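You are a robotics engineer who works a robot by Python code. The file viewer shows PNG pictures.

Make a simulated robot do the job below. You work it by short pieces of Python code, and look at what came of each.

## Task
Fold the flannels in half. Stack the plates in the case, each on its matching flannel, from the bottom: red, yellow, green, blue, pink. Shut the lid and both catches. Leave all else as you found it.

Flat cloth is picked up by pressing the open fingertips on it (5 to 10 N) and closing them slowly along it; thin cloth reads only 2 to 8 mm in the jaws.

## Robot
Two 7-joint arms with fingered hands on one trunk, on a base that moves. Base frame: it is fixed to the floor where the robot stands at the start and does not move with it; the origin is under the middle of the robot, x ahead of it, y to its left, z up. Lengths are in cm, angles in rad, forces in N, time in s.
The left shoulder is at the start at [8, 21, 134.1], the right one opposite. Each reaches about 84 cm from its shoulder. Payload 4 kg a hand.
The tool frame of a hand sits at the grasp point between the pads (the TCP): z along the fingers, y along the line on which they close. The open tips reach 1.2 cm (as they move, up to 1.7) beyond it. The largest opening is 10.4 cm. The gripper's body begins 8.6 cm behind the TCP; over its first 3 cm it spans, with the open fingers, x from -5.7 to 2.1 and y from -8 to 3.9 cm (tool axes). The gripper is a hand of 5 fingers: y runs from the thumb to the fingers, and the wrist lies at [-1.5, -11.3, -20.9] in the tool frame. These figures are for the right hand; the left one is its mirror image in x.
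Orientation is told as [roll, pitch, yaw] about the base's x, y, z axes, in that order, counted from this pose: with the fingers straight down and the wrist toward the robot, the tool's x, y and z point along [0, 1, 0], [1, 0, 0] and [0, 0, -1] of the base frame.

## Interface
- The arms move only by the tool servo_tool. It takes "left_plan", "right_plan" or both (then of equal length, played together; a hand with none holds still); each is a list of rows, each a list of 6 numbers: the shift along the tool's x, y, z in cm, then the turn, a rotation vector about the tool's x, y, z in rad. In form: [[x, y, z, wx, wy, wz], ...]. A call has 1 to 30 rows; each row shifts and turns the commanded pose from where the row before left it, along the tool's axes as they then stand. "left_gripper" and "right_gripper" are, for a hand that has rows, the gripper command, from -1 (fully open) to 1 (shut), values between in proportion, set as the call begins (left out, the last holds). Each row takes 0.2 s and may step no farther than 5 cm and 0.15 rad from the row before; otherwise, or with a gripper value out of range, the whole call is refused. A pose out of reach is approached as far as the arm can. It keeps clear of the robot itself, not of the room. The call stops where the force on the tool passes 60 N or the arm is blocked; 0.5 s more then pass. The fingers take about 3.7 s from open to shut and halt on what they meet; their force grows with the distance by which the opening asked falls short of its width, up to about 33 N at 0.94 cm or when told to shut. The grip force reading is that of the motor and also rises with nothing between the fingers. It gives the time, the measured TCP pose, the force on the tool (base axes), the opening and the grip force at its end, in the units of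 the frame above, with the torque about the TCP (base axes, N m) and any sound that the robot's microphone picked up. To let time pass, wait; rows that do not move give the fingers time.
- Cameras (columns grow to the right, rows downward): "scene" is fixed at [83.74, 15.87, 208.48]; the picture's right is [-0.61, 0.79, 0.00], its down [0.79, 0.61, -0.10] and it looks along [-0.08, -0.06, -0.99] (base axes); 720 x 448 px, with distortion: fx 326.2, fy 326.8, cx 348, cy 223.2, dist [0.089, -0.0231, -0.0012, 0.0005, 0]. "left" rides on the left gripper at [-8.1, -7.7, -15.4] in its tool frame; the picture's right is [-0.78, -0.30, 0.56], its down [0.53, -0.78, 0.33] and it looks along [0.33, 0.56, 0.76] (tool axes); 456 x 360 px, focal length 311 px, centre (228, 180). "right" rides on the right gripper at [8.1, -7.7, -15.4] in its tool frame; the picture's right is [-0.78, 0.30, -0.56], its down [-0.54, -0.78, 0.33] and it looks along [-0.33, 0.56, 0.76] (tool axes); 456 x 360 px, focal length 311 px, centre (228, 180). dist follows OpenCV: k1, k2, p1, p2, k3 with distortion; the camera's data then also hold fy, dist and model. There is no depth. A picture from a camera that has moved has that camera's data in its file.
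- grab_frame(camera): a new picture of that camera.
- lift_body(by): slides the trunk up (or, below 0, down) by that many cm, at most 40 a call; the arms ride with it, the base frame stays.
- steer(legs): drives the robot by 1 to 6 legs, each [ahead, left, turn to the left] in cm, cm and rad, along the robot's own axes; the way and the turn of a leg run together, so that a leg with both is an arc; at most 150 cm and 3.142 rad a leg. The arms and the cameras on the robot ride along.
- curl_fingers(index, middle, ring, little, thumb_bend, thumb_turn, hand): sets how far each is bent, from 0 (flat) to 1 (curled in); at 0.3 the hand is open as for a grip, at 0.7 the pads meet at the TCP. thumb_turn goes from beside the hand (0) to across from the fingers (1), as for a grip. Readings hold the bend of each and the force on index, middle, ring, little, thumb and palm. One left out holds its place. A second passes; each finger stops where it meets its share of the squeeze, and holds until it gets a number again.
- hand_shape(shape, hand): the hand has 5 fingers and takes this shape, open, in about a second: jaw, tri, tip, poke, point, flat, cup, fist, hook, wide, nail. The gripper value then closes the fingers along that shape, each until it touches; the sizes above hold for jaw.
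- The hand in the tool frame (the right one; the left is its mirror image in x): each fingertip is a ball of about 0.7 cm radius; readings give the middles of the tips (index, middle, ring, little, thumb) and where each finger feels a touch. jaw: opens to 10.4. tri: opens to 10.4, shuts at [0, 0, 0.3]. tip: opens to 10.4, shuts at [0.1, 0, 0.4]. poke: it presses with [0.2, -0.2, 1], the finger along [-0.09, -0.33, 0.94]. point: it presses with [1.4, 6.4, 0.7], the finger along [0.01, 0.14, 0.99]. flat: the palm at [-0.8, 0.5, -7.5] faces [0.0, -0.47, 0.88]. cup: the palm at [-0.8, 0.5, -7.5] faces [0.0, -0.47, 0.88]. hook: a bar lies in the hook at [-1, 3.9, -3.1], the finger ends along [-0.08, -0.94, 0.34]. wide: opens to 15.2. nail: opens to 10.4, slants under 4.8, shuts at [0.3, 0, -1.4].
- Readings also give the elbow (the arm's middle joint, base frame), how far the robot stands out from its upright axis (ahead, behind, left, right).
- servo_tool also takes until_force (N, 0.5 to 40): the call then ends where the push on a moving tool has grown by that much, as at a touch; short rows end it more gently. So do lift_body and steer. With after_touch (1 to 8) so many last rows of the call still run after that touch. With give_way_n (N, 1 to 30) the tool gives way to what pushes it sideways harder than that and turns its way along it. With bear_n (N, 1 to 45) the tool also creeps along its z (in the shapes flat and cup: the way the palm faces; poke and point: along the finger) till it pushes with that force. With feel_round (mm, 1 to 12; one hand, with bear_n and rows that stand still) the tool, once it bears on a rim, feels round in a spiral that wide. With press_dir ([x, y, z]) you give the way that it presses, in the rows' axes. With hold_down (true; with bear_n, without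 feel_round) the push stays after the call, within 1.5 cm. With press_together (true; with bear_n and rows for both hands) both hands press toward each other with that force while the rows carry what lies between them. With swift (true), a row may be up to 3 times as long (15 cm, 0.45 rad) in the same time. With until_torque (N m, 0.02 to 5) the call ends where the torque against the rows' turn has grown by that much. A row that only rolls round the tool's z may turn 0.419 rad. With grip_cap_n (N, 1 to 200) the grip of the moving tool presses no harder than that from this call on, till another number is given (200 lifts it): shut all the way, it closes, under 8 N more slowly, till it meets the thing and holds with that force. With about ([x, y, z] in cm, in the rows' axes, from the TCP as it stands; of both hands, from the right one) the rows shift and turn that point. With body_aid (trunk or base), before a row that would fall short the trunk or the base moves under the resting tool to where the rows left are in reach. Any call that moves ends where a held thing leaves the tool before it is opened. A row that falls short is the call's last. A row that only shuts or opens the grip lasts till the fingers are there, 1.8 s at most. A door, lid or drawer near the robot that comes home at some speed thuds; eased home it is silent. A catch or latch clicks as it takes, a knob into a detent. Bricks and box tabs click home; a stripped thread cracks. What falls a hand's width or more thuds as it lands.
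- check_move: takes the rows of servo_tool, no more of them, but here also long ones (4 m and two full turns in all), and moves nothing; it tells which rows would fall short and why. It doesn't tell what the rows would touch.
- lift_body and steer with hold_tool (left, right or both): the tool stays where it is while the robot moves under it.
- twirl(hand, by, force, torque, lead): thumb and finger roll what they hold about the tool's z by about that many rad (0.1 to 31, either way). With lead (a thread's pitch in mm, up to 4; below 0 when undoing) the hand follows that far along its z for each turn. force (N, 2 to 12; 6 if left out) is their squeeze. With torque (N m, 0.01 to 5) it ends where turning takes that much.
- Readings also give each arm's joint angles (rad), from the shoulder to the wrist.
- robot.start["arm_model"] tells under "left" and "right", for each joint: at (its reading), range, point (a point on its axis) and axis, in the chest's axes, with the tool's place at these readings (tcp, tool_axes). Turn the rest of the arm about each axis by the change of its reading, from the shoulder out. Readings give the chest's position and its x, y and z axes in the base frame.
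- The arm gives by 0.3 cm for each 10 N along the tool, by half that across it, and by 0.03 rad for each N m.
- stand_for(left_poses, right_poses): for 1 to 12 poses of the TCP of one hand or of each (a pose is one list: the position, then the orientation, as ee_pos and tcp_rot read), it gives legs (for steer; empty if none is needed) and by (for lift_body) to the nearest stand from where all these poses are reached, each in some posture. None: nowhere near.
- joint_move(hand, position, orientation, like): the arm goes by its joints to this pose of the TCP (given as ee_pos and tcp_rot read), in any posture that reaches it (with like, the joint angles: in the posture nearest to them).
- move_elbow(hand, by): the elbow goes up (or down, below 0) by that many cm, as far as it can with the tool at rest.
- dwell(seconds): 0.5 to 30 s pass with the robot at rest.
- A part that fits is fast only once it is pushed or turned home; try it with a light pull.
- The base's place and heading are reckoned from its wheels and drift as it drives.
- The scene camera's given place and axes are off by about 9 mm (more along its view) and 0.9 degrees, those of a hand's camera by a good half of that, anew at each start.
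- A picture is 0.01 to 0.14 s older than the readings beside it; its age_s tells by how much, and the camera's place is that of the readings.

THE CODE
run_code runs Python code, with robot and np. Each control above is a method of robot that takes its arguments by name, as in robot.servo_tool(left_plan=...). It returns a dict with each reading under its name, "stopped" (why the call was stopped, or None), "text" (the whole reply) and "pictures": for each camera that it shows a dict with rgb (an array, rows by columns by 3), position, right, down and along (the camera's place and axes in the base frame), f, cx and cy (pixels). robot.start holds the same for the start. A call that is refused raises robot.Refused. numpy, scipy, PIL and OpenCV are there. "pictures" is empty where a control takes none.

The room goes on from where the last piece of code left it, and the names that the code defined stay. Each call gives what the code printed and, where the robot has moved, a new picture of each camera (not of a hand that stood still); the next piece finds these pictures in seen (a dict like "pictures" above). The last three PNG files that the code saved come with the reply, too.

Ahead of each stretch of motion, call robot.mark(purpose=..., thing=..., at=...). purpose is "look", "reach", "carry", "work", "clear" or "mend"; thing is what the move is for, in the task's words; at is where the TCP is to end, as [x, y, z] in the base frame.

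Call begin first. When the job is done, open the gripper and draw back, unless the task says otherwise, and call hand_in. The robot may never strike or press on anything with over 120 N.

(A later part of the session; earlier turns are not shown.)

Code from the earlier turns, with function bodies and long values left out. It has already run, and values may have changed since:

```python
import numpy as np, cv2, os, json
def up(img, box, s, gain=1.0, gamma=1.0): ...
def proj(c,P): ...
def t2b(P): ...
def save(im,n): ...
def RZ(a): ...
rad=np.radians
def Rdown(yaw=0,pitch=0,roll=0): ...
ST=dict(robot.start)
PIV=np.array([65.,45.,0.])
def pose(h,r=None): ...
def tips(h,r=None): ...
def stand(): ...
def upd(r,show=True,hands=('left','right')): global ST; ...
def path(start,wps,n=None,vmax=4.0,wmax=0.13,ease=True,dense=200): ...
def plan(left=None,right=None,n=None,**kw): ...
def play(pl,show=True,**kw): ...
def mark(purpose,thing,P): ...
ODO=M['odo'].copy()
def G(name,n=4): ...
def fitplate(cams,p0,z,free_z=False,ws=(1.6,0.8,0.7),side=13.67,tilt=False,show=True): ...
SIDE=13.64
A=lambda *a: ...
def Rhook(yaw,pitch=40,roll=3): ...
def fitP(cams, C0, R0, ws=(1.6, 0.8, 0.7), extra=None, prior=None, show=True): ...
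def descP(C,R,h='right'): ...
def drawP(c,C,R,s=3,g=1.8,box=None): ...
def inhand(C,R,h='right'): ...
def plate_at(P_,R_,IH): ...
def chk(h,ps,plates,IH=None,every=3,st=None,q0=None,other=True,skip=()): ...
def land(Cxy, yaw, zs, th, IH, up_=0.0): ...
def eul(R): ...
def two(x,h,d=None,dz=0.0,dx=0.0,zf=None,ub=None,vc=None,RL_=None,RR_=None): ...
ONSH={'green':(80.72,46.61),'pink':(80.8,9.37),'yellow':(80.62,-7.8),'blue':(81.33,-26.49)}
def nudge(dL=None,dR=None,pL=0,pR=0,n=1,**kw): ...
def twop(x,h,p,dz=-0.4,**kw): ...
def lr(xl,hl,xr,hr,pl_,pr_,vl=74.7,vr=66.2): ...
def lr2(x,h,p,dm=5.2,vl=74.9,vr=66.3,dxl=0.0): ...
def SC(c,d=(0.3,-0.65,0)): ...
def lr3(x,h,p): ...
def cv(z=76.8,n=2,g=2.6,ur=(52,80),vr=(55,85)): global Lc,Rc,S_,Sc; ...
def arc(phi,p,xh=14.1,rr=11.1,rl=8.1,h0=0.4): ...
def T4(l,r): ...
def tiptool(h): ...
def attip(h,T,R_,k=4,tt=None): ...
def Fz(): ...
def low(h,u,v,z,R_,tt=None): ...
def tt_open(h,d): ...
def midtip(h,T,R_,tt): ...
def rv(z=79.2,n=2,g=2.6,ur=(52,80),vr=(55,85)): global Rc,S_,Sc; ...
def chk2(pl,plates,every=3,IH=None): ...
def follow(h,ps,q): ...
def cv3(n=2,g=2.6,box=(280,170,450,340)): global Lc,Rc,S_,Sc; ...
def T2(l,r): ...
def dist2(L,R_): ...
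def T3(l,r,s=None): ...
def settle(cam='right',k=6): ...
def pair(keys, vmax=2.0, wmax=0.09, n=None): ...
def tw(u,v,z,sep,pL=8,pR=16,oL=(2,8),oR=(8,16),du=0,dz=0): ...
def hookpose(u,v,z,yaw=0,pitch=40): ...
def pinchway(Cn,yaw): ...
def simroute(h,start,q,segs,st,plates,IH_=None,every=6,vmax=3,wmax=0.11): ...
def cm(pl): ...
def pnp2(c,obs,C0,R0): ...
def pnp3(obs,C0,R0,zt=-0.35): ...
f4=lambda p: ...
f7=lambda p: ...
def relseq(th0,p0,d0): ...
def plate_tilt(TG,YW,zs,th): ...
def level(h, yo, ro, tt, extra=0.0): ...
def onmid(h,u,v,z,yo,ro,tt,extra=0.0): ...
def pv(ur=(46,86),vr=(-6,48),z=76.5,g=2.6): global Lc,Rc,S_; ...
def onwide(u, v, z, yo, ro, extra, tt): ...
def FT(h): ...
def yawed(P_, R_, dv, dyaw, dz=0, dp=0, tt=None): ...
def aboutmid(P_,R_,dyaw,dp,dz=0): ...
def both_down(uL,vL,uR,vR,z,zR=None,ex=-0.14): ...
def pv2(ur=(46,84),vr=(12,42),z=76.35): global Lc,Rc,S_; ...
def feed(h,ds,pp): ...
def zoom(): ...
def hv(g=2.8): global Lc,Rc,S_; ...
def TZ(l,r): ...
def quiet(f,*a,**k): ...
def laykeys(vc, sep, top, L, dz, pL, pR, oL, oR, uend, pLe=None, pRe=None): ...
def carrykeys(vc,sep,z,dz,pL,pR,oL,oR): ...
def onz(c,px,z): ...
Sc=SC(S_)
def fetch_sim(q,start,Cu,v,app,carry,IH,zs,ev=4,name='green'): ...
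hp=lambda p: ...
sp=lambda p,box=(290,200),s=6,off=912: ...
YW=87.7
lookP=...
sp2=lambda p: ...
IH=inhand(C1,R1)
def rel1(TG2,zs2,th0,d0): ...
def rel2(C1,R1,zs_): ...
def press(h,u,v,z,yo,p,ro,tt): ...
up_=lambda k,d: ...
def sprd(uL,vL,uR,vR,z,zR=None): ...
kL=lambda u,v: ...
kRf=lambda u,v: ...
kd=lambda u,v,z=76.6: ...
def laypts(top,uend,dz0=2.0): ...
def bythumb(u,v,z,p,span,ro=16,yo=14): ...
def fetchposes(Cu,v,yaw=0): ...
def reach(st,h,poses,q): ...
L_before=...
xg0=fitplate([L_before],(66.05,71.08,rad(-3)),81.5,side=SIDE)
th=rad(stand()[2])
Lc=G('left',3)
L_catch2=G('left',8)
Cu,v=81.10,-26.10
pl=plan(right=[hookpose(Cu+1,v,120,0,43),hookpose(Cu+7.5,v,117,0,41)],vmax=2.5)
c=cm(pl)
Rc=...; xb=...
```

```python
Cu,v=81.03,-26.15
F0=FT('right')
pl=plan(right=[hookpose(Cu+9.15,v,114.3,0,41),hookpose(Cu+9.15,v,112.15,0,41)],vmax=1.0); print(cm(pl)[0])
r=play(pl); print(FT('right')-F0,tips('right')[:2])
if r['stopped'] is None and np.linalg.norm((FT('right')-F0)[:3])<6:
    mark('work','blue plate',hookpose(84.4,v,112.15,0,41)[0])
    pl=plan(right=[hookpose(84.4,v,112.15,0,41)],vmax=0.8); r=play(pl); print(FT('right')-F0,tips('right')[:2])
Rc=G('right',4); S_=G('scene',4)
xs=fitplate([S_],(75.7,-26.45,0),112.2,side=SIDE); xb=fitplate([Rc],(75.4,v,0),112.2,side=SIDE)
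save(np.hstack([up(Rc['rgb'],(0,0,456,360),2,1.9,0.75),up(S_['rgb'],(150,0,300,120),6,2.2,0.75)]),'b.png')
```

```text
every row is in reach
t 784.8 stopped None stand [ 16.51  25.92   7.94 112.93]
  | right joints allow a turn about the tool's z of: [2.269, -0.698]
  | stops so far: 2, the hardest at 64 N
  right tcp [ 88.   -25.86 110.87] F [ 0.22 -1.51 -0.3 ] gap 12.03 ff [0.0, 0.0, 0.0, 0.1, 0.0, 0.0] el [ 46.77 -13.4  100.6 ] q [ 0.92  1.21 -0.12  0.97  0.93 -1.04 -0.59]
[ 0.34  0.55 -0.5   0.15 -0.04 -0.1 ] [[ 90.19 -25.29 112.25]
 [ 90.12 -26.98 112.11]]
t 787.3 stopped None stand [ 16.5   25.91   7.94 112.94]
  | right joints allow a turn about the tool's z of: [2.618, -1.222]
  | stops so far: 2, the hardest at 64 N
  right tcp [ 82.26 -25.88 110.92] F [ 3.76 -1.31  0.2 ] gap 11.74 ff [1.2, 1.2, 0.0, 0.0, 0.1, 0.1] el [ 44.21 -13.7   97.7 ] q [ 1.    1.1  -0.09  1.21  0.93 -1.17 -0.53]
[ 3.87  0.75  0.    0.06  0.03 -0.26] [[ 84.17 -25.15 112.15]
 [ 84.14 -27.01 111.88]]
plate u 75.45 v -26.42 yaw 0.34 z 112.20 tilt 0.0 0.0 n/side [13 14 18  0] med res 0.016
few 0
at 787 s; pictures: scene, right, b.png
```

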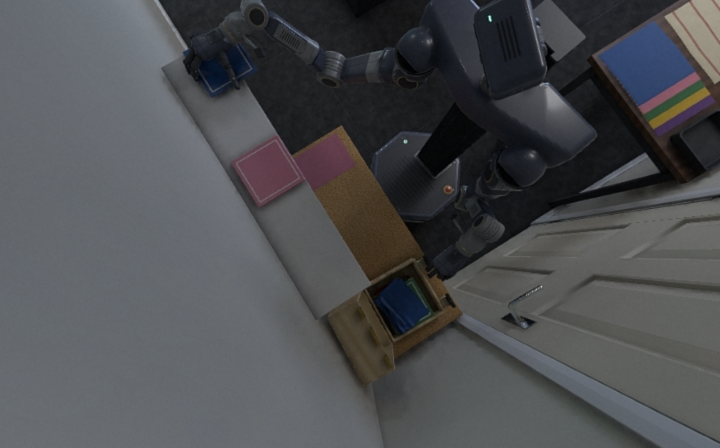

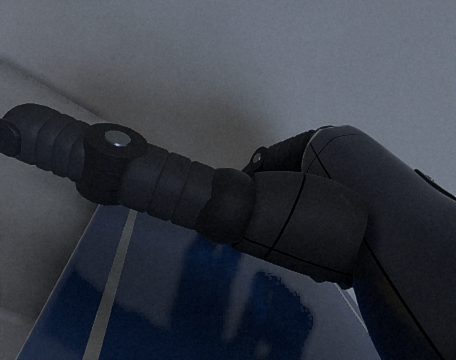

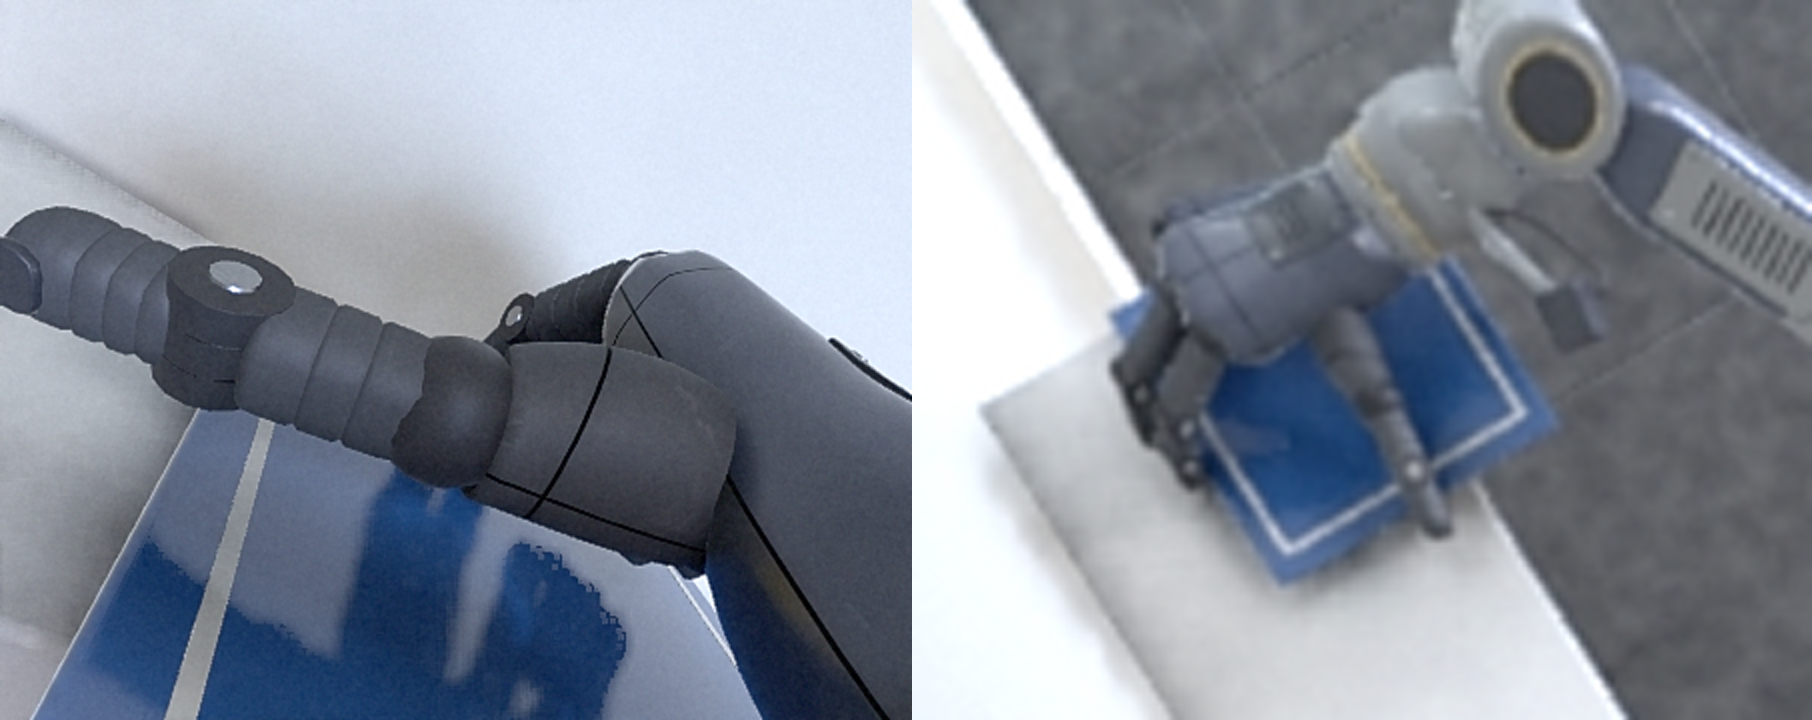

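```python
Cn=(75.13,-26.12); PR0,RR0=pose('right')
mark('reach','blue plate',pinchway(Cn,0.3)[4][0])
pl=plan(right=[(PR0+A(0.5,0,1),RR0),(PR0+A(-0.5,0,5.8),RR0)],vmax=1.6); r=play(pl,show=False)
pw=pinchway(Cn,0.3)
pl=plan(right=pw[:4],vmax=2.4); c=cm(pl); print(c[0],len(pl['right']))
w=chk2(pl,{'pink':ONSH['pink'],'blue':Cn},3)
if c[0].startswith('every'):
    r=play(pl,right_gripper=0.3,grip_cap_n=200)
    Rc=G('right',4); S_=G('scene',4); print(tips('right'))
    xs=fitplate([S_],(75.45,-26.42,0),112.2,side=SIDE)
    save(np.hstack([up(Rc['rgb'],(0,0,456,360),2,1.9,0.75),up(S_['rgb'],(150,0,300,120),6,2.2,0.75)]),'b.png')
```

```text
every row is in reach 12
 0  r [ 81.1 -25.9 117.1] q[ 1.   1.2 -0.1  1.2  0.9 -1.2 -0.5] 5.3 blue#7 | apart 32.0
 3  r [ 75.1 -26.1 119. ] q[ 1.1  1.1 -0.   1.4  1.  -1.3 -0.5] 7.3 blue#7 | apart 32.0
 6  r [ 68.2 -26.1 119. ] q[ 1.1  0.9  0.1  1.6  1.2 -1.3 -0.6] 7.7 blue#7 | apart 32.0
 9  r [ 64.6 -26.2 114.3] q[ 1.1  0.6  0.3  1.6  1.6 -1.1 -1. ] 3.7 blue#7 | apart 32.0
11  r [ 65.3 -26.2 112. ] q[ 1.   0.5  0.4  1.6  1.8 -1.1 -1.3] 1.4 blue#7 | apart 32.0
t 791.9 stopped None stand [ 16.51  25.92   7.94 112.92]
  | right joints allow a turn about the tool's z of: [2.618, -2.443]
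  | stops so far: 2, the hardest at 64 N
  right tcp [ 65.32 -26.23 111.87] F [-0.02 -3.51 -0.4 ] gap 3.65 ff [0.1, 0.0, 0.0, 0.0, 0.0, 0.1] el [36.66 -3.38 85.9 ] q [ 0.99  0.52  0.37  1.6   1.78 -1.08 -1.25]
[[ 65.91 -25.3  114.33]
 [ 65.93 -27.14 114.36]
 [ 59.68 -28.75 111.55]
 [ 59.11 -29.81 111.55]
 [ 65.46 -26.17 109.21]]
plate u 75.34 v -26.39 yaw 0.41 z 112.20 tilt 0.0 0.0 n/side [22 22 22 22] med res 0.014
at 792 s; pictures: scene, right, b.png
```

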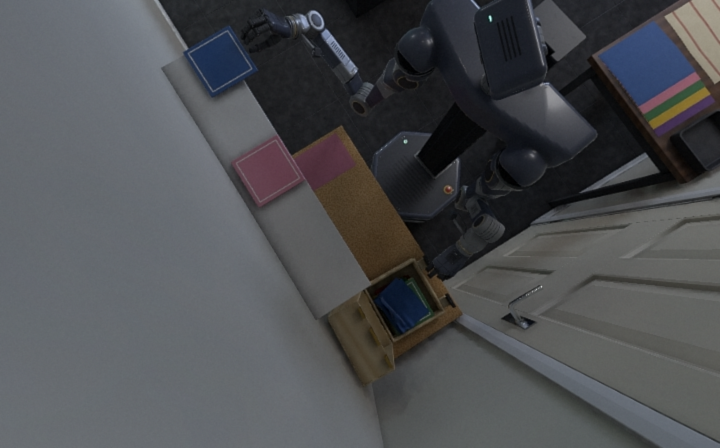

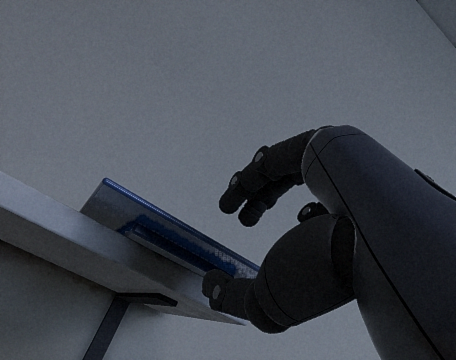

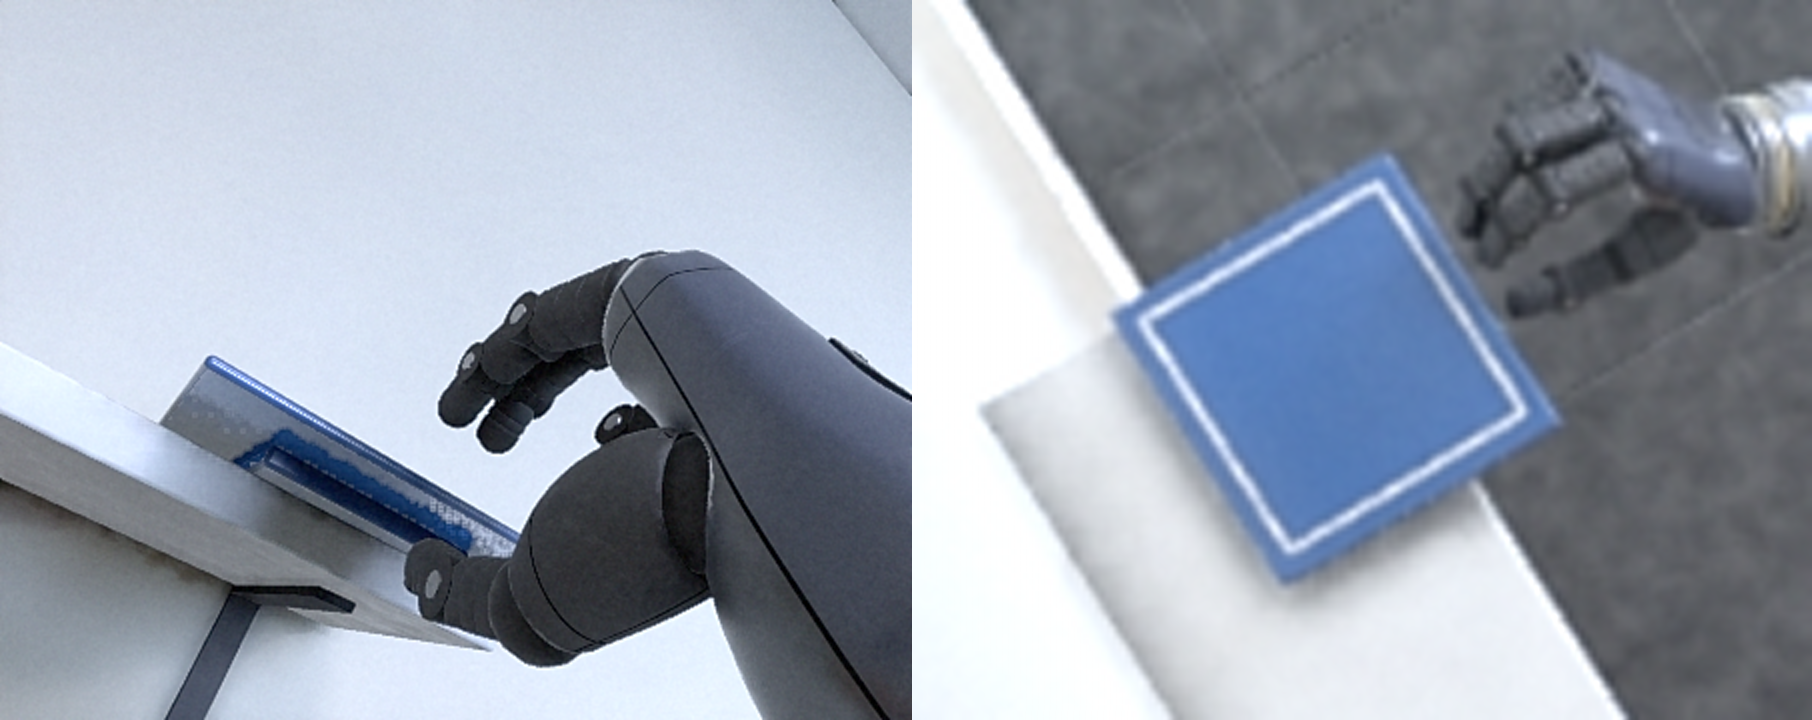

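```python
Cn=(75.03,-26.1); pw=pinchway(Cn,0.3)
print(proj(Rc,t2b(A(Cn[0]-8,Cn[1]+8,112.1))), 'seen ~ (105,178)')
F0=FT('right')
pl=plan(right=[pw[4]],vmax=1.1); r=play(pl,right_gripper=0.55); print(FT('right')-F0,tips('right')[[0,1,4]])
if r['stopped'] is None and np.linalg.norm((FT('right')-F0)[:3])<6:
    r=play({'right':[pw[4]]*6},right_gripper=1.0); print(FT('right')-F0,tips('right')[[0,1,4]],ST['right_finger_force'])
Rc=G('right',4); S_=G('scene',4)
xs=fitplate([S_],(75.34,-26.39,0),112.2,side=SIDE)
save(np.hstack([up(Rc['rgb'],(0,0,456,360),2,1.9,0.75),up(S_['rgb'],(150,0,300,120),6,2.2,0.75)]),'b.png')
```

```text
[[107.54 174.31]] seen ~ (105,178)
t 793.7 stopped None stand [ 16.51  25.92   7.94 112.92]
  | right joints allow a turn about the tool's z of: [0.698, -2.269]
  | stops so far: 2, the hardest at 64 N
  right tcp [ 69.39 -26.02 112.03] F [-0.12 -4.4  -0.8 ] gap 2.41 ff [0.1, 0.0, 0.0, 0.0, 0.0, 0.0] el [38.4  -3.48 86.6 ] q [ 0.91  0.56  0.37  1.5   1.82 -1.02 -1.38]
[-0.11 -0.89 -0.4  -0.13 -0.12 -0.07] [[ 69.87 -25.07 113.94]
 [ 69.85 -26.86 113.94]
 [ 69.65 -26.01 110.01]]
t 795.9 stopped None stand [ 16.51  25.92   7.94 112.92]
  | right joints allow a turn about the tool's z of: [0.698, -2.269]
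  | stops so far: 2, the hardest at 64 N
  right tcp [ 69.38 -26.09 111.95] F [ 0.55 -3.31  1.1 ] gap 0.08 ff [15.5, 16.0, 0.1, 0.1, 29.6, 0.1] el [38.33 -3.29 86.5 ] q [ 0.9   0.56  0.37  1.5   1.83 -1.01 -1.39]
[ 0.56  0.2   1.5  -0.06 -0.18 -0.09] [[ 69.84 -25.19 112.6 ]
 [ 69.82 -26.97 112.58]
 [ 69.57 -26.16 111.38]] 32.7
plate u 75.32 v -26.37 yaw 0.36 z 112.20 tilt 0.0 0.0 n/side [22 14 22 22] med res 0.015
at 796 s; pictures: scene, right, b.png
```

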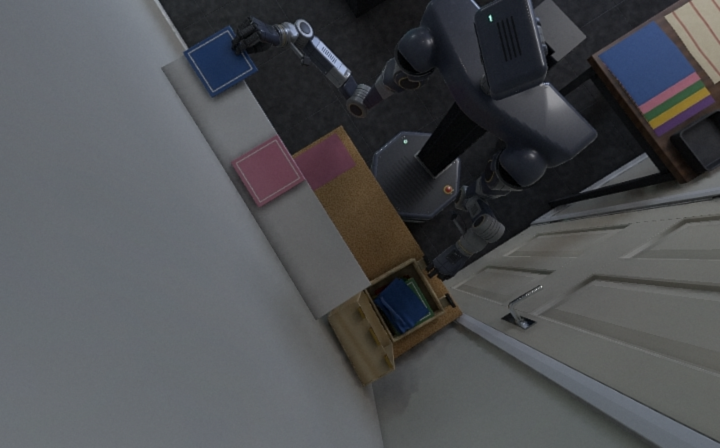

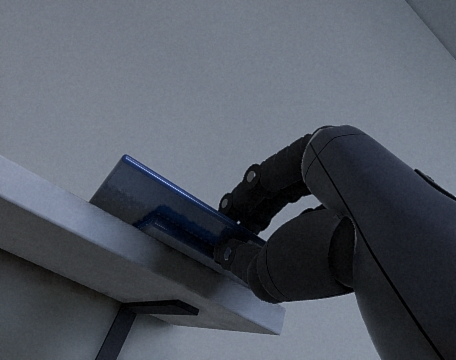

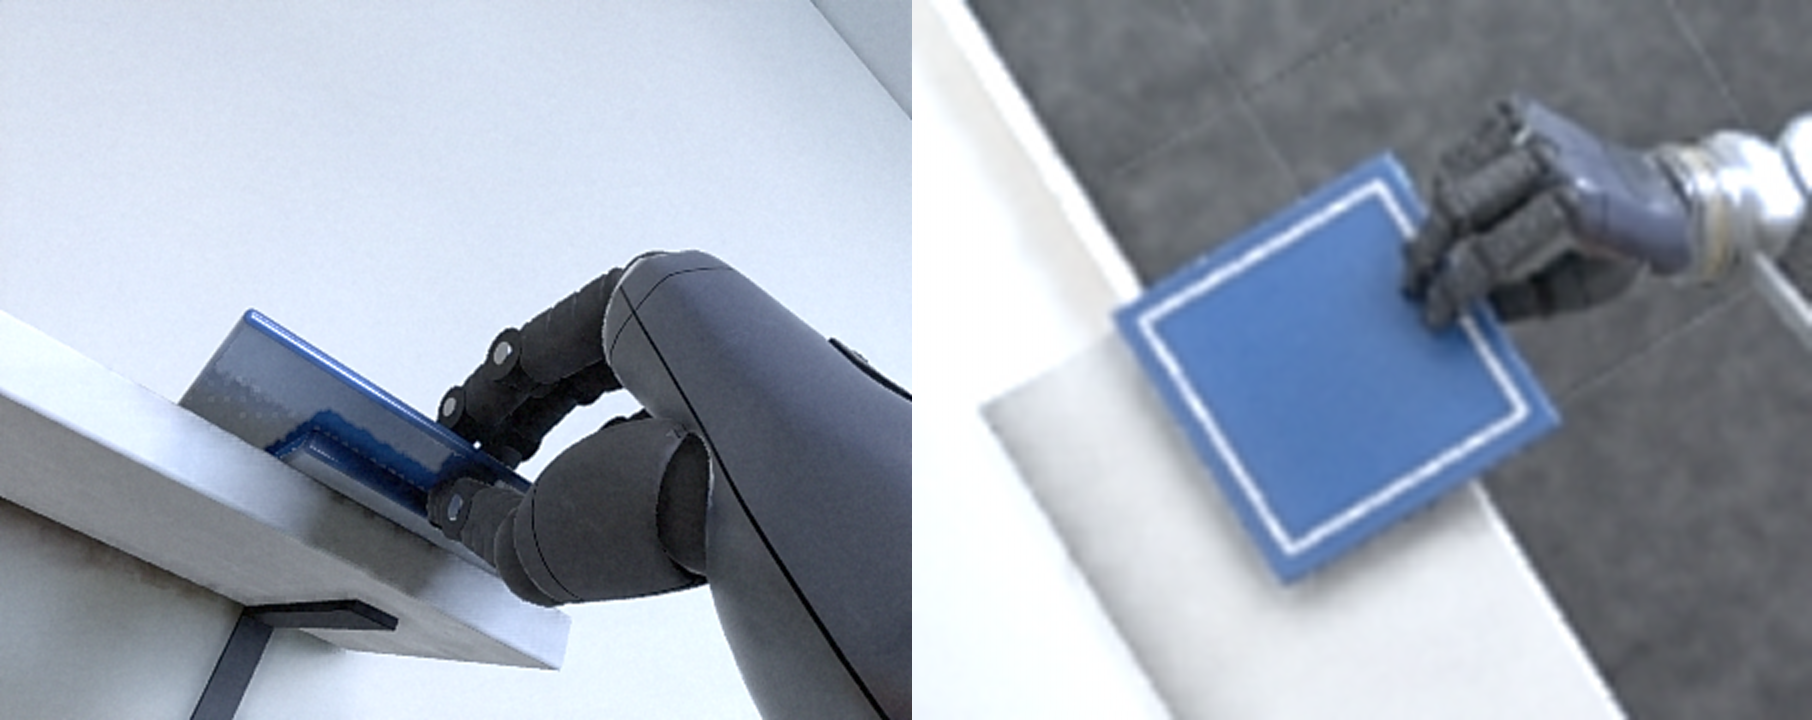

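```python
v=-26.1
mark('carry','blue plate',A(66.1,67,90.5))
pl=plan(right=[(A(69.4,v,116.6),Rdown(0.3,87)),(A(68,v+0.5,122),Rdown(0.3,76))],vmax=1.3); print(cm(pl)[0],len(pl['right']))
r=play(pl); print(tips('right')[[0,1,4]],ST['right_finger_force'])
del ONSH['blue']
Rc=G('right',4); S_=G('scene',4); C_,R_=plate_at(*pose('right'),IH); descP(C_,R_)
save(np.hstack([drawP(Rc,C_,R_,2,1.9),up(S_['rgb'],(150,0,300,120),6,2.2,0.75)]),'b.png')
```

```text
every row is in reach 10
t 799.0 stopped None stand [ 16.51  25.92   7.94 112.93]
  | right joints allow a turn about the tool's z of: [2.967, -2.618]
  | stops so far: 2, the hardest at 64 N
  right tcp [ 67.99 -25.7  121.89] F [ 0.82 -2.58 -4.7 ] gap 0.0 ff [16.6, 16.7, 0.0, 0.1, 36.1, 0.0] el [ 39.79 -10.97  91.4 ] q [ 1.1   0.84  0.18  1.66  1.38 -1.07 -0.74]
[[ 68.64 -24.9  122.57]
 [ 68.64 -26.5  122.46]
 [ 68.07 -25.78 121.42]] 33.1
plate C [ 73.13 -25.81 118.77] yaw/pitch/roll [-1.8  34.1   0.46]  TCP in plate [-6.01 -0.05 -0.3 ]
  bottom corners [[79.8, -18.0, 113.9], [79.2, -34.0, 113.8], [66.5, -17.6, 122.9], [65.9, -33.6, 122.8]]
  in hand: droop 19.7 swing -1.8 roll 1.0
at 799 s; pictures: scene, right, b.png
```

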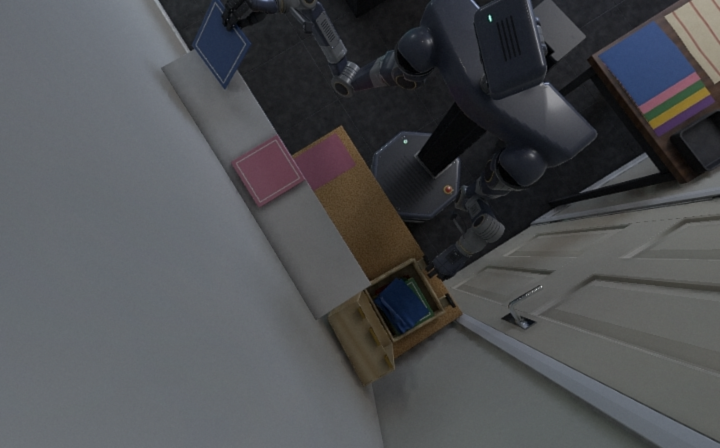

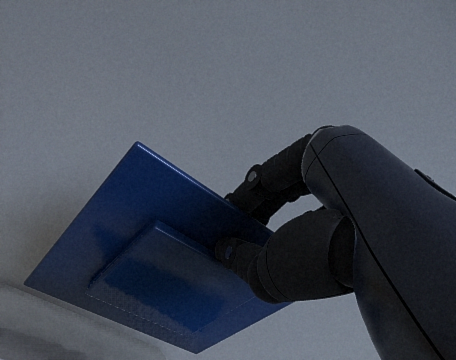

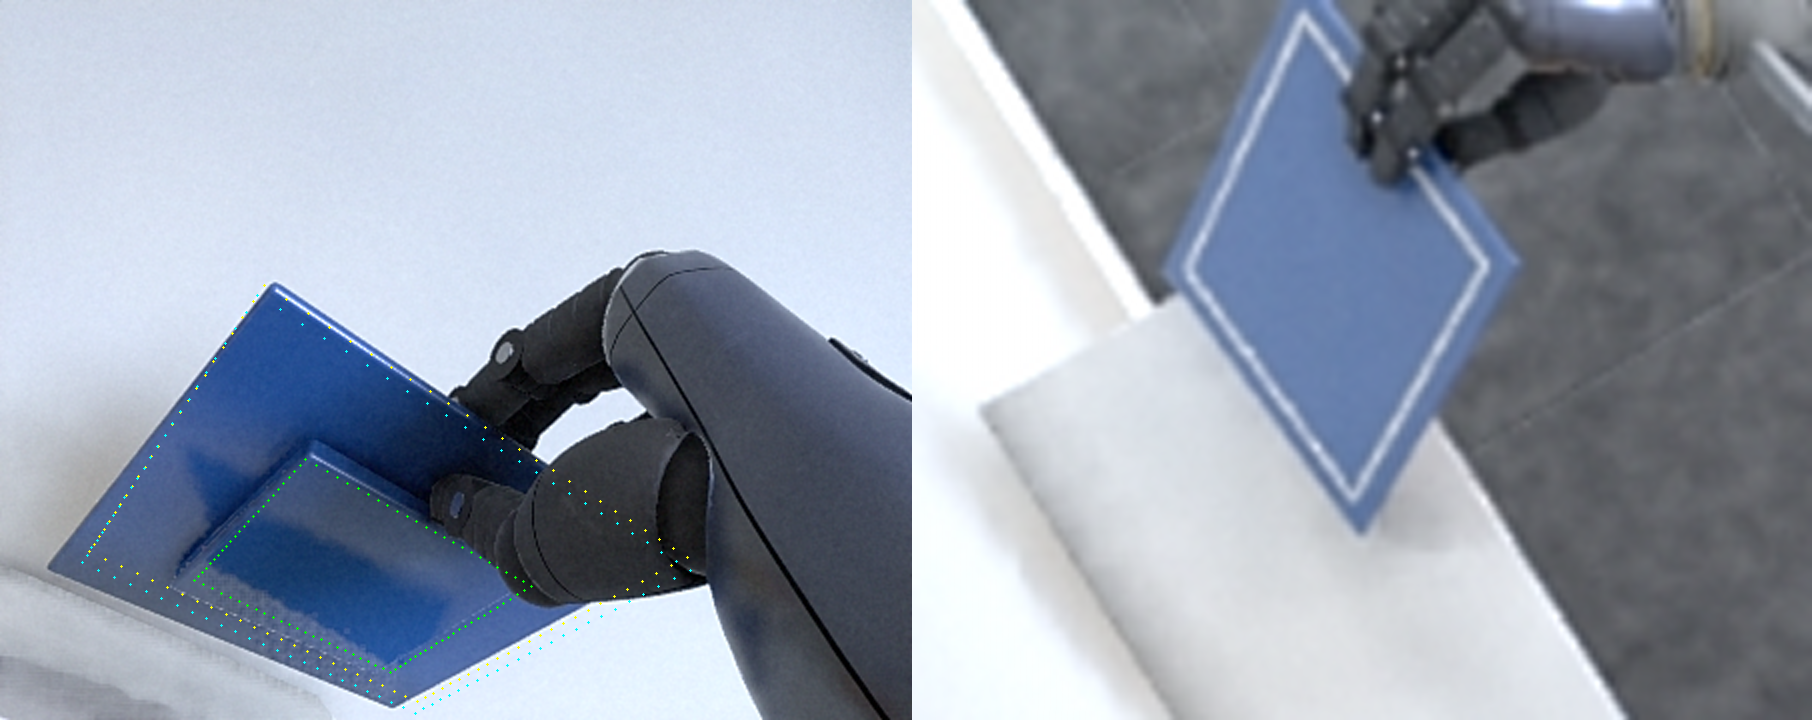

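```python
hs=SIDE/2; Sx=SC(S_,(-0.3,0.3,0))
spb=lambda p:sp(p,(150,0))
obs=[(Rc,(-8,8,0),hp((273,282)),1),(Rc,(8,8,-0.3),hp((48,567)),1),(Rc,(8,-8,-0.3),hp((395,708)),1),
     (Sx,(-hs,-hs,0),spb((1305,15)),1),(Sx,(-hs,hs,0),spb((1487,265)),1),(Sx,(hs,hs,0),spb((1352,497)),1),(Sx,(hs,-hs,0),spb((1190,270)),1)]
C1,R1=pnp3(obs,C_,R_); descP(C1,R1)
IH=inhand(C1,R1)
save(drawP(Rc,C1,R1,2,1.9),'b.png')
wp=[(A(63,-24,124.3),Rdown(0,64)),(A(60.5,-14,126),Rdown(3,58))]
ps=path(pose('right'),wp,vmax=2.0); chk('right',ps,ONSH,IH=IH,every=2); print(cm({'right':ps})[0])
```

```text
res [ 0.6 -0.8  0.3  0.7  0.1 -0.4 -0.2  1.2 -0.6  1.6 -0.4  1.  -0.9  0.4  0.9]
plate C [ 72.87 -25.4  118.6 ] yaw/pitch/roll [ 2.81 36.81 -0.79]  TCP in plate [-5.88 -0.05 -0.29]
  bottom corners [[78.5, -17.1, 113.3], [79.4, -33.1, 113.5], [65.7, -17.8, 122.9], [66.6, -33.7, 123.1]]
  in hand: droop 22.4 swing 2.0 roll -1.3
 0 [ 67.4 -25.7 122.2] q [ 1.1  0.9  0.2  1.6  1.4 -1.1 -0.7] dq0.02  hand 10.8 shelf#11 plate 2.4 shelf
 2 [ 64.6 -25.  123.5] q [ 1.2  0.9  0.1  1.7  1.3 -1.2 -0.6] dq0.10  hand 13.3 shelf#11 plate 2.7 shelf
 4 [ 62.2 -22.8 124.8] q [ 1.3  1.   0.1  1.8  1.2 -1.4 -0.4] dq0.07  hand 15.8 shelf#11 plate 3.2 shelf
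 6 [ 61.1 -19.5 125.6] q [ 1.3  1.1  0.1  1.9  1.2 -1.4 -0.2] dq0.06  hand 17.1 shelf#11 plate 4.2 shelf
 8 [ 60.6 -16.  126. ] q [ 1.3  1.1  0.1  2.   1.2 -1.5 -0.1] dq0.06  hand 17.7 shelf#11 plate 4.7 shelf
10 [ 60.5 -14.  126. ] q [ 1.3  1.1  0.1  2.   1.2 -1.5 -0.1] dq0.02  hand 17.8 shelf#11 plate 4.8 shelf
every row is in reach
at 799 s; pictures: scene, b.png
```

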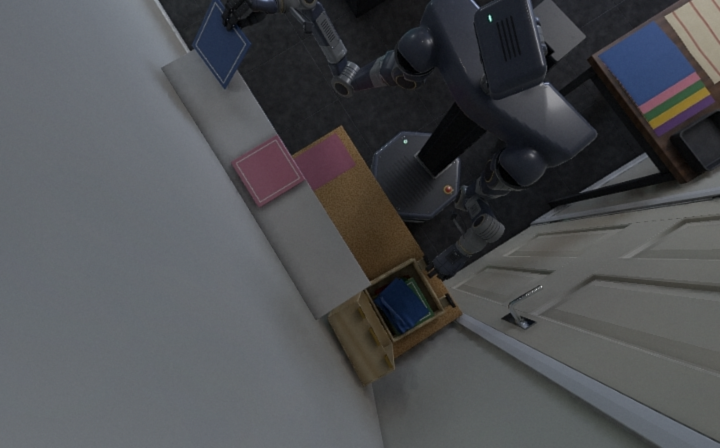

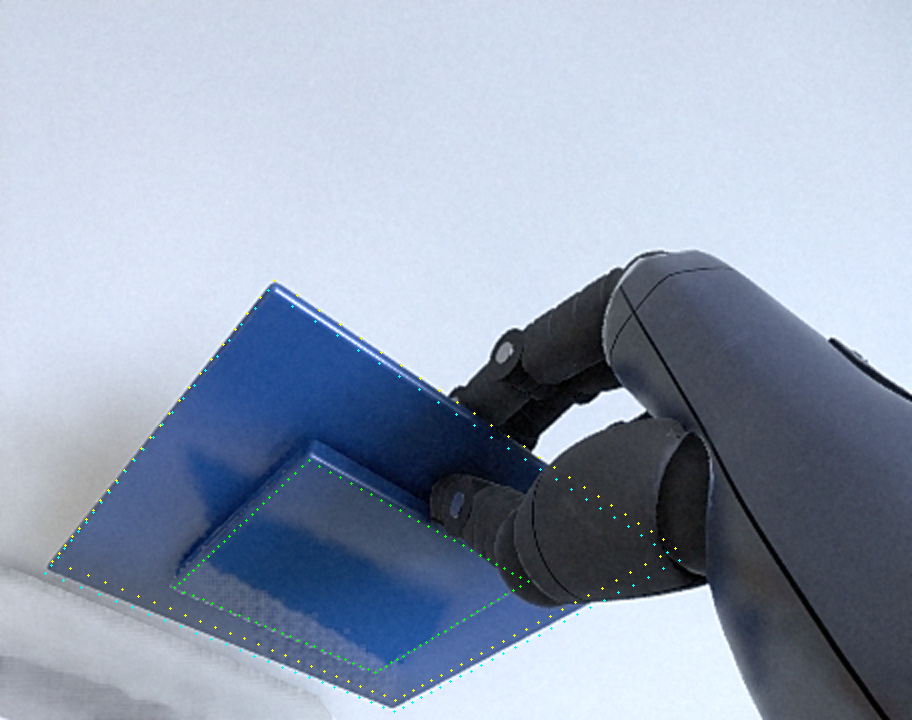

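```python
r=play({'right':ps})
st=stand(); d=A(16.8,39.0,0)-A(st[0],st[1],0); th=rad(st[2])
leg=[float(d[0]*np.cos(th)+d[1]*np.sin(th)),float(-d[0]*np.sin(th)+d[1]*np.cos(th)),float(rad(8.35-st[2]))]; print(leg)
if r['stopped'] is None and ST['right_finger forces'][4]>20:
    r=upd(robot.steer(legs=[leg]))
Rc=G('right',4); Lc=G('left',6); S_=G('scene',4); C_,R_=plate_at(*pose('right'),IH); descP(C_,R_)
xg2=fitplate([Lc],(66.07,71.1,rad(-2.33)),81.5,side=SIDE)
save(np.hstack([drawP(Rc,C_,R_,2,1.9),up(Lc['rgb'],(0,0,456,360),2,2.8,0.75)]),'b.png')
```

```text
t 801.7 stopped None stand [ 16.51  25.92   7.94 112.9 ]
  | right joints allow a turn about the tool's z of: [1.745, -2.094]
  | stops so far: 2, the hardest at 64 N
  right tcp [ 60.52 -13.92 126.02] F [ 1.09 -2.16 -3.9 ] gap 0.02 ff [15.9, 17.3, 0.1, 0.0, 35.2, 0.0] el [ 38.57 -17.18  97.4 ] q [ 1.26  1.1   0.06  2.02  1.21 -1.52 -0.04]
[2.0929610494518496, 12.919711109398282, 0.007076352107698511]
t 803.5 stopped None stand [ 16.87  38.39   7.89 112.9 ]
  | stops so far: 2, the hardest at 64 N
  left tcp [51.6  75.78 93.06] F [-0.81 -2.2   0.9 ] gap 2.07 ff [0.0, 0.0, 0.0, 0.1, 0.0, 0.1] el [23.65 63.14 83.  ] q [ 0.8   0.17 -0.23  2.43  0.36 -1.66 -0.42]
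  right tcp [ 60.98  -1.17 126.  ] F [ 0.96 -2.1  -3.7 ] gap 0.04 ff [16.1, 17.5, 0.0, 0.0, 35.7, 0.1] el [39.1 -4.5 97.5] q [ 1.27  1.1   0.06  2.02  1.22 -1.52 -0.04]
plate C [ 64.62  -0.7  121.4 ] yaw/pitch/roll [ 6.54 54.26  0.5 ]  TCP in plate [-5.88 -0.05 -0.29]
  bottom corners [[68.0, 7.7, 114.7], [69.7, -8.2, 114.6], [58.7, 6.7, 127.6], [60.4, -9.2, 127.6]]
  in hand: droop 22.4 swing 2.0 roll -1.3
plate u 66.38 v 70.82 yaw -2.51 z 81.50 tilt 0.0 0.0 n/side [ 0 22  8  3] med res 0.014
at 804 s; pictures: scene, right, left, b.png
```

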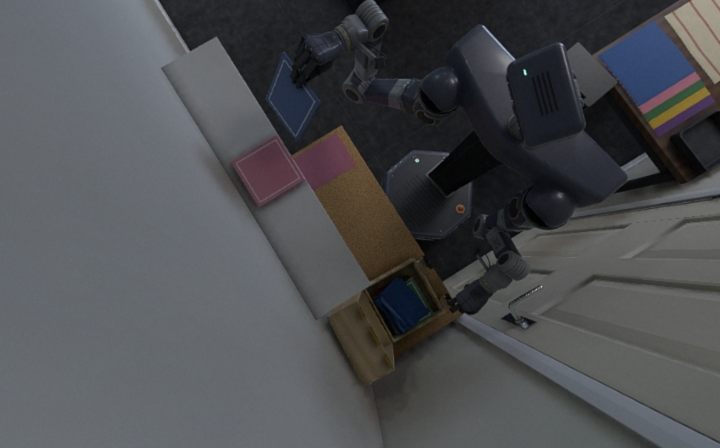

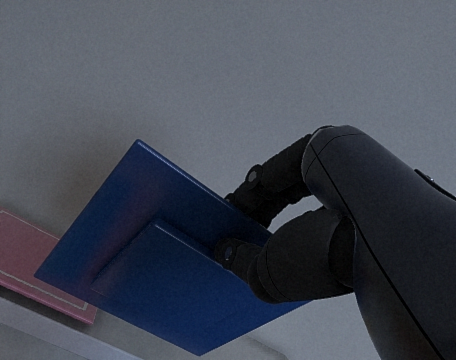

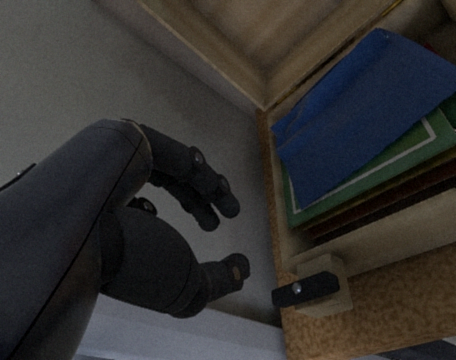

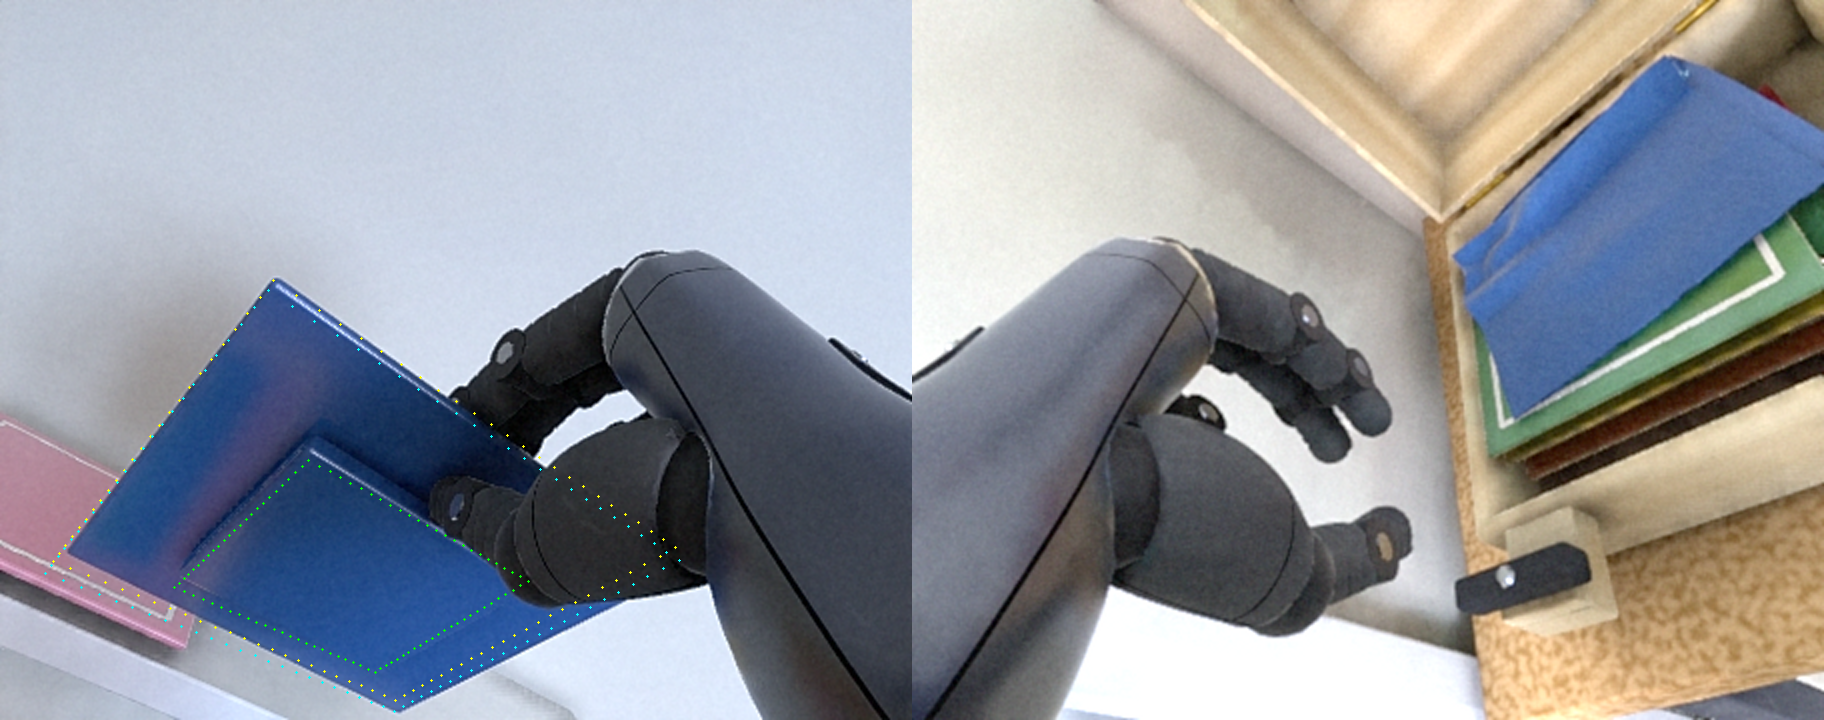

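```python
def fixodo(Gm,Gt,d):
    t=RZ(d)@(PIV+A(ODO[0],ODO[1],0)-A(Gm[0],Gm[1],0))+A(Gt[0],Gt[1],0)-PIV
    ODO[0],ODO[1],ODO[2]=t[0],t[1],ODO[2]+d
print(type(ODO),PIV)
fixodo(xg2[:2],xg0[:2],rad(0.15)); print(ODO,stand())
Lc=G('left',6); xg3=fitplate([Lc],(66.07,71.1,rad(-2.33)),81.5,side=SIDE)
Rc=G('right',4); S_=G('scene',4); C_,R_=plate_at(*pose('right'),IH)
obs=[(Rc,(-8,8,0),hp((273,278)),1),(Rc,(8,8,-0.3),hp((67,551)),1),(Rc,(8,-8,-0.3),hp((398,713)),1)]
C1,R1=pnp3(obs,C_,R_); descP(C1,R1); x=fitP([S_],C1,R1)
IH=inhand(C1,R1)
TG=(66.2,69.1); zs=81.5+0.45
wp=[(A(59.5,10,126.7),Rdown(10,57)),(A(58.5,27,126.3),Rdown(32,55)),(A(58,46,122),Rdown(58,55)),(A(60.3,57.5,113.3),Rdown(84,54)),(A(63.7,62.5,104.3),Rdown(87,57)),land(TG,YW,zs,47,IH,6.5)]
ps=path(pose('right'),wp,vmax=2.8,wmax=0.09); print(len(ps)); chk('right',ps,ONSH,IH=IH,every=3)
print(cm({'right':ps[1::2]})[0])
```

```text
<class 'numpy.ndarray'> [65. 45.  0.]
[-0.2   0.97  0.01] [ 16.64  38.54   8.04 112.9 ]
plate u 66.07 v 71.10 yaw -2.38 z 81.50 tilt 0.0 0.0 n/side [ 0 22  8  3] med res 0.016
res [ 0.  -0.1  0.3  0.2 -0.3 -0.1  0.1]
plate C [ 64.82  -0.52 121.33] yaw/pitch/roll [ 4.95 52.69  3.41]  TCP in plate [-6.13 -0.06 -0.34]
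  bottom corners [[68.9, 7.9, 115.0], [69.6, -8.1, 114.4], [59.3, 7.0, 127.7], [59.9, -8.9, 127.1]]
  in hand: droop 20.8 swing 1.0 roll 2.3
n/side [12 14 22 21] med res 0.027
plate C [ 64.8   -0.71 121.69] yaw/pitch/roll [ 6.05 52.48  3.69]  TCP in plate [-5.82  0.19 -0.52]
  bottom corners [[68.8, 7.8, 115.4], [69.7, -8.2, 114.7], [59.1, 6.8, 128.0], [60.0, -9.2, 127.4]]
  in hand: droop 20.6 swing 1.6 roll 2.0
31
 0 [ 60.7   0.1 126.1] q [ 1.2  1.1  0.   2.   1.2 -1.5 -0. ] dq0.02  hand 17.0 pink#11 plate 4.2 pink
 3 [ 59.7   7.6 126.7] q [ 1.2  1.2 -0.   2.2  1.2 -1.6  0.2] dq0.08  hand 18.0 pink#11 plate 4.4 pink
 6 [ 59.1  15.9 126.6] q [ 1.1  1.2 -0.1  2.3  1.2 -1.6  0.4] dq0.05  hand 18.4 pink#8 plate 4.3 pink
 9 [ 58.6  24.2 126.4] q [ 0.9  1.3 -0.2  2.3  1.2 -1.5  0.5] dq0.05  hand 19.2 shelf#8 plate 4.7 shelf
12 [ 58.3  32.5 125.7] q [ 0.8  1.3 -0.3  2.3  1.1 -1.4  0.5] dq0.06  hand 17.9 shelf#18 plate 4.2 shelf
15 [ 58.1  40.6 123.8] q [ 0.6  1.2 -0.5  2.3  1.  -1.3  0.5] dq0.06  hand 16.6 shelf#18 plate 3.4 shelf
18 [ 58.1  48.4 120.9] q [ 0.4  1.1 -0.7  2.1  1.  -1.1  0.3] dq0.09  hand 15.6 shelf#8 plate 3.8 shelf
21 [ 59.5  55.  116. ] q [ 0.3  1.  -0.8  1.9  1.2 -0.8 -0.1] dq0.17  hand 12.1 shelf#8 plate 5.1 shelf
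24 [ 61.6  59.7 109.6] q [ 0.2  0.9 -0.8  1.6  1.6 -0.7 -0.6] dq0.14  hand 6.1 shelf#2 plate 4.6 shelf
27 [ 64.3  63.7 102.8] q [ 0.1  0.8 -0.7  1.4  1.8 -0.7 -1.1] dq0.19  hand 3.7 shelf#5 plate 3.4 other
30 [66.2 67.6 98.9] q [-0.1  0.8 -0.6  1.1  2.1 -0.8 -1.5] dq0.07  hand 6.1 shelf#5 plate 2.1 lidlo
every row is in reach
at 804 s; pictures: scene
```

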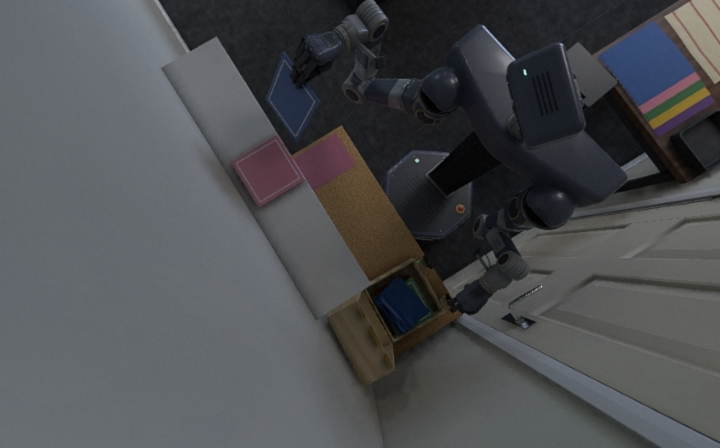

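```python
ps=path(pose('right'),wp,vmax=3.0,wmax=0.095); print(len(ps)); c=cm({'right':ps}); print(c[0])
if c[0].startswith('every') and len(ps)<=30:
    r=play({'right':ps}); lookP(); descP(C_,R_); x=fitP([Sc,Lc],C_,R_)
```

```text
30
every row is in reach
t 810.0 stopped None stand [ 16.65  38.53   8.04 112.95]
  | right joints allow a turn about the tool's z of: [0.349, -1.92]
  | stops so far: 2, the hardest at 64 N
  right tcp [66.18 67.81 98.88] F [ 1.14  1.26 -3.  ] gap 0.06 ff [15.4, 18.6, 0.0, 0.0, 36.1, 0.0] el [46.88 22.88 90.1 ] q [-0.12  0.76 -0.58  1.12  2.02 -0.75 -1.51]
plate C [66.31 72.24 94.63] yaw/pitch/roll [87.54 47.   -0.05]  TCP in plate [-6.13 -0.06 -0.34]
  bottom corners [[58.5, 77.7, 88.4], [74.5, 77.0, 88.4], [58.1, 66.8, 100.1], [74.1, 66.1, 100.1]]
  in hand: droop 20.8 swing 1.0 roll 2.3
few 0
at 810 s; pictures: scene, right, a.png, b.png
```

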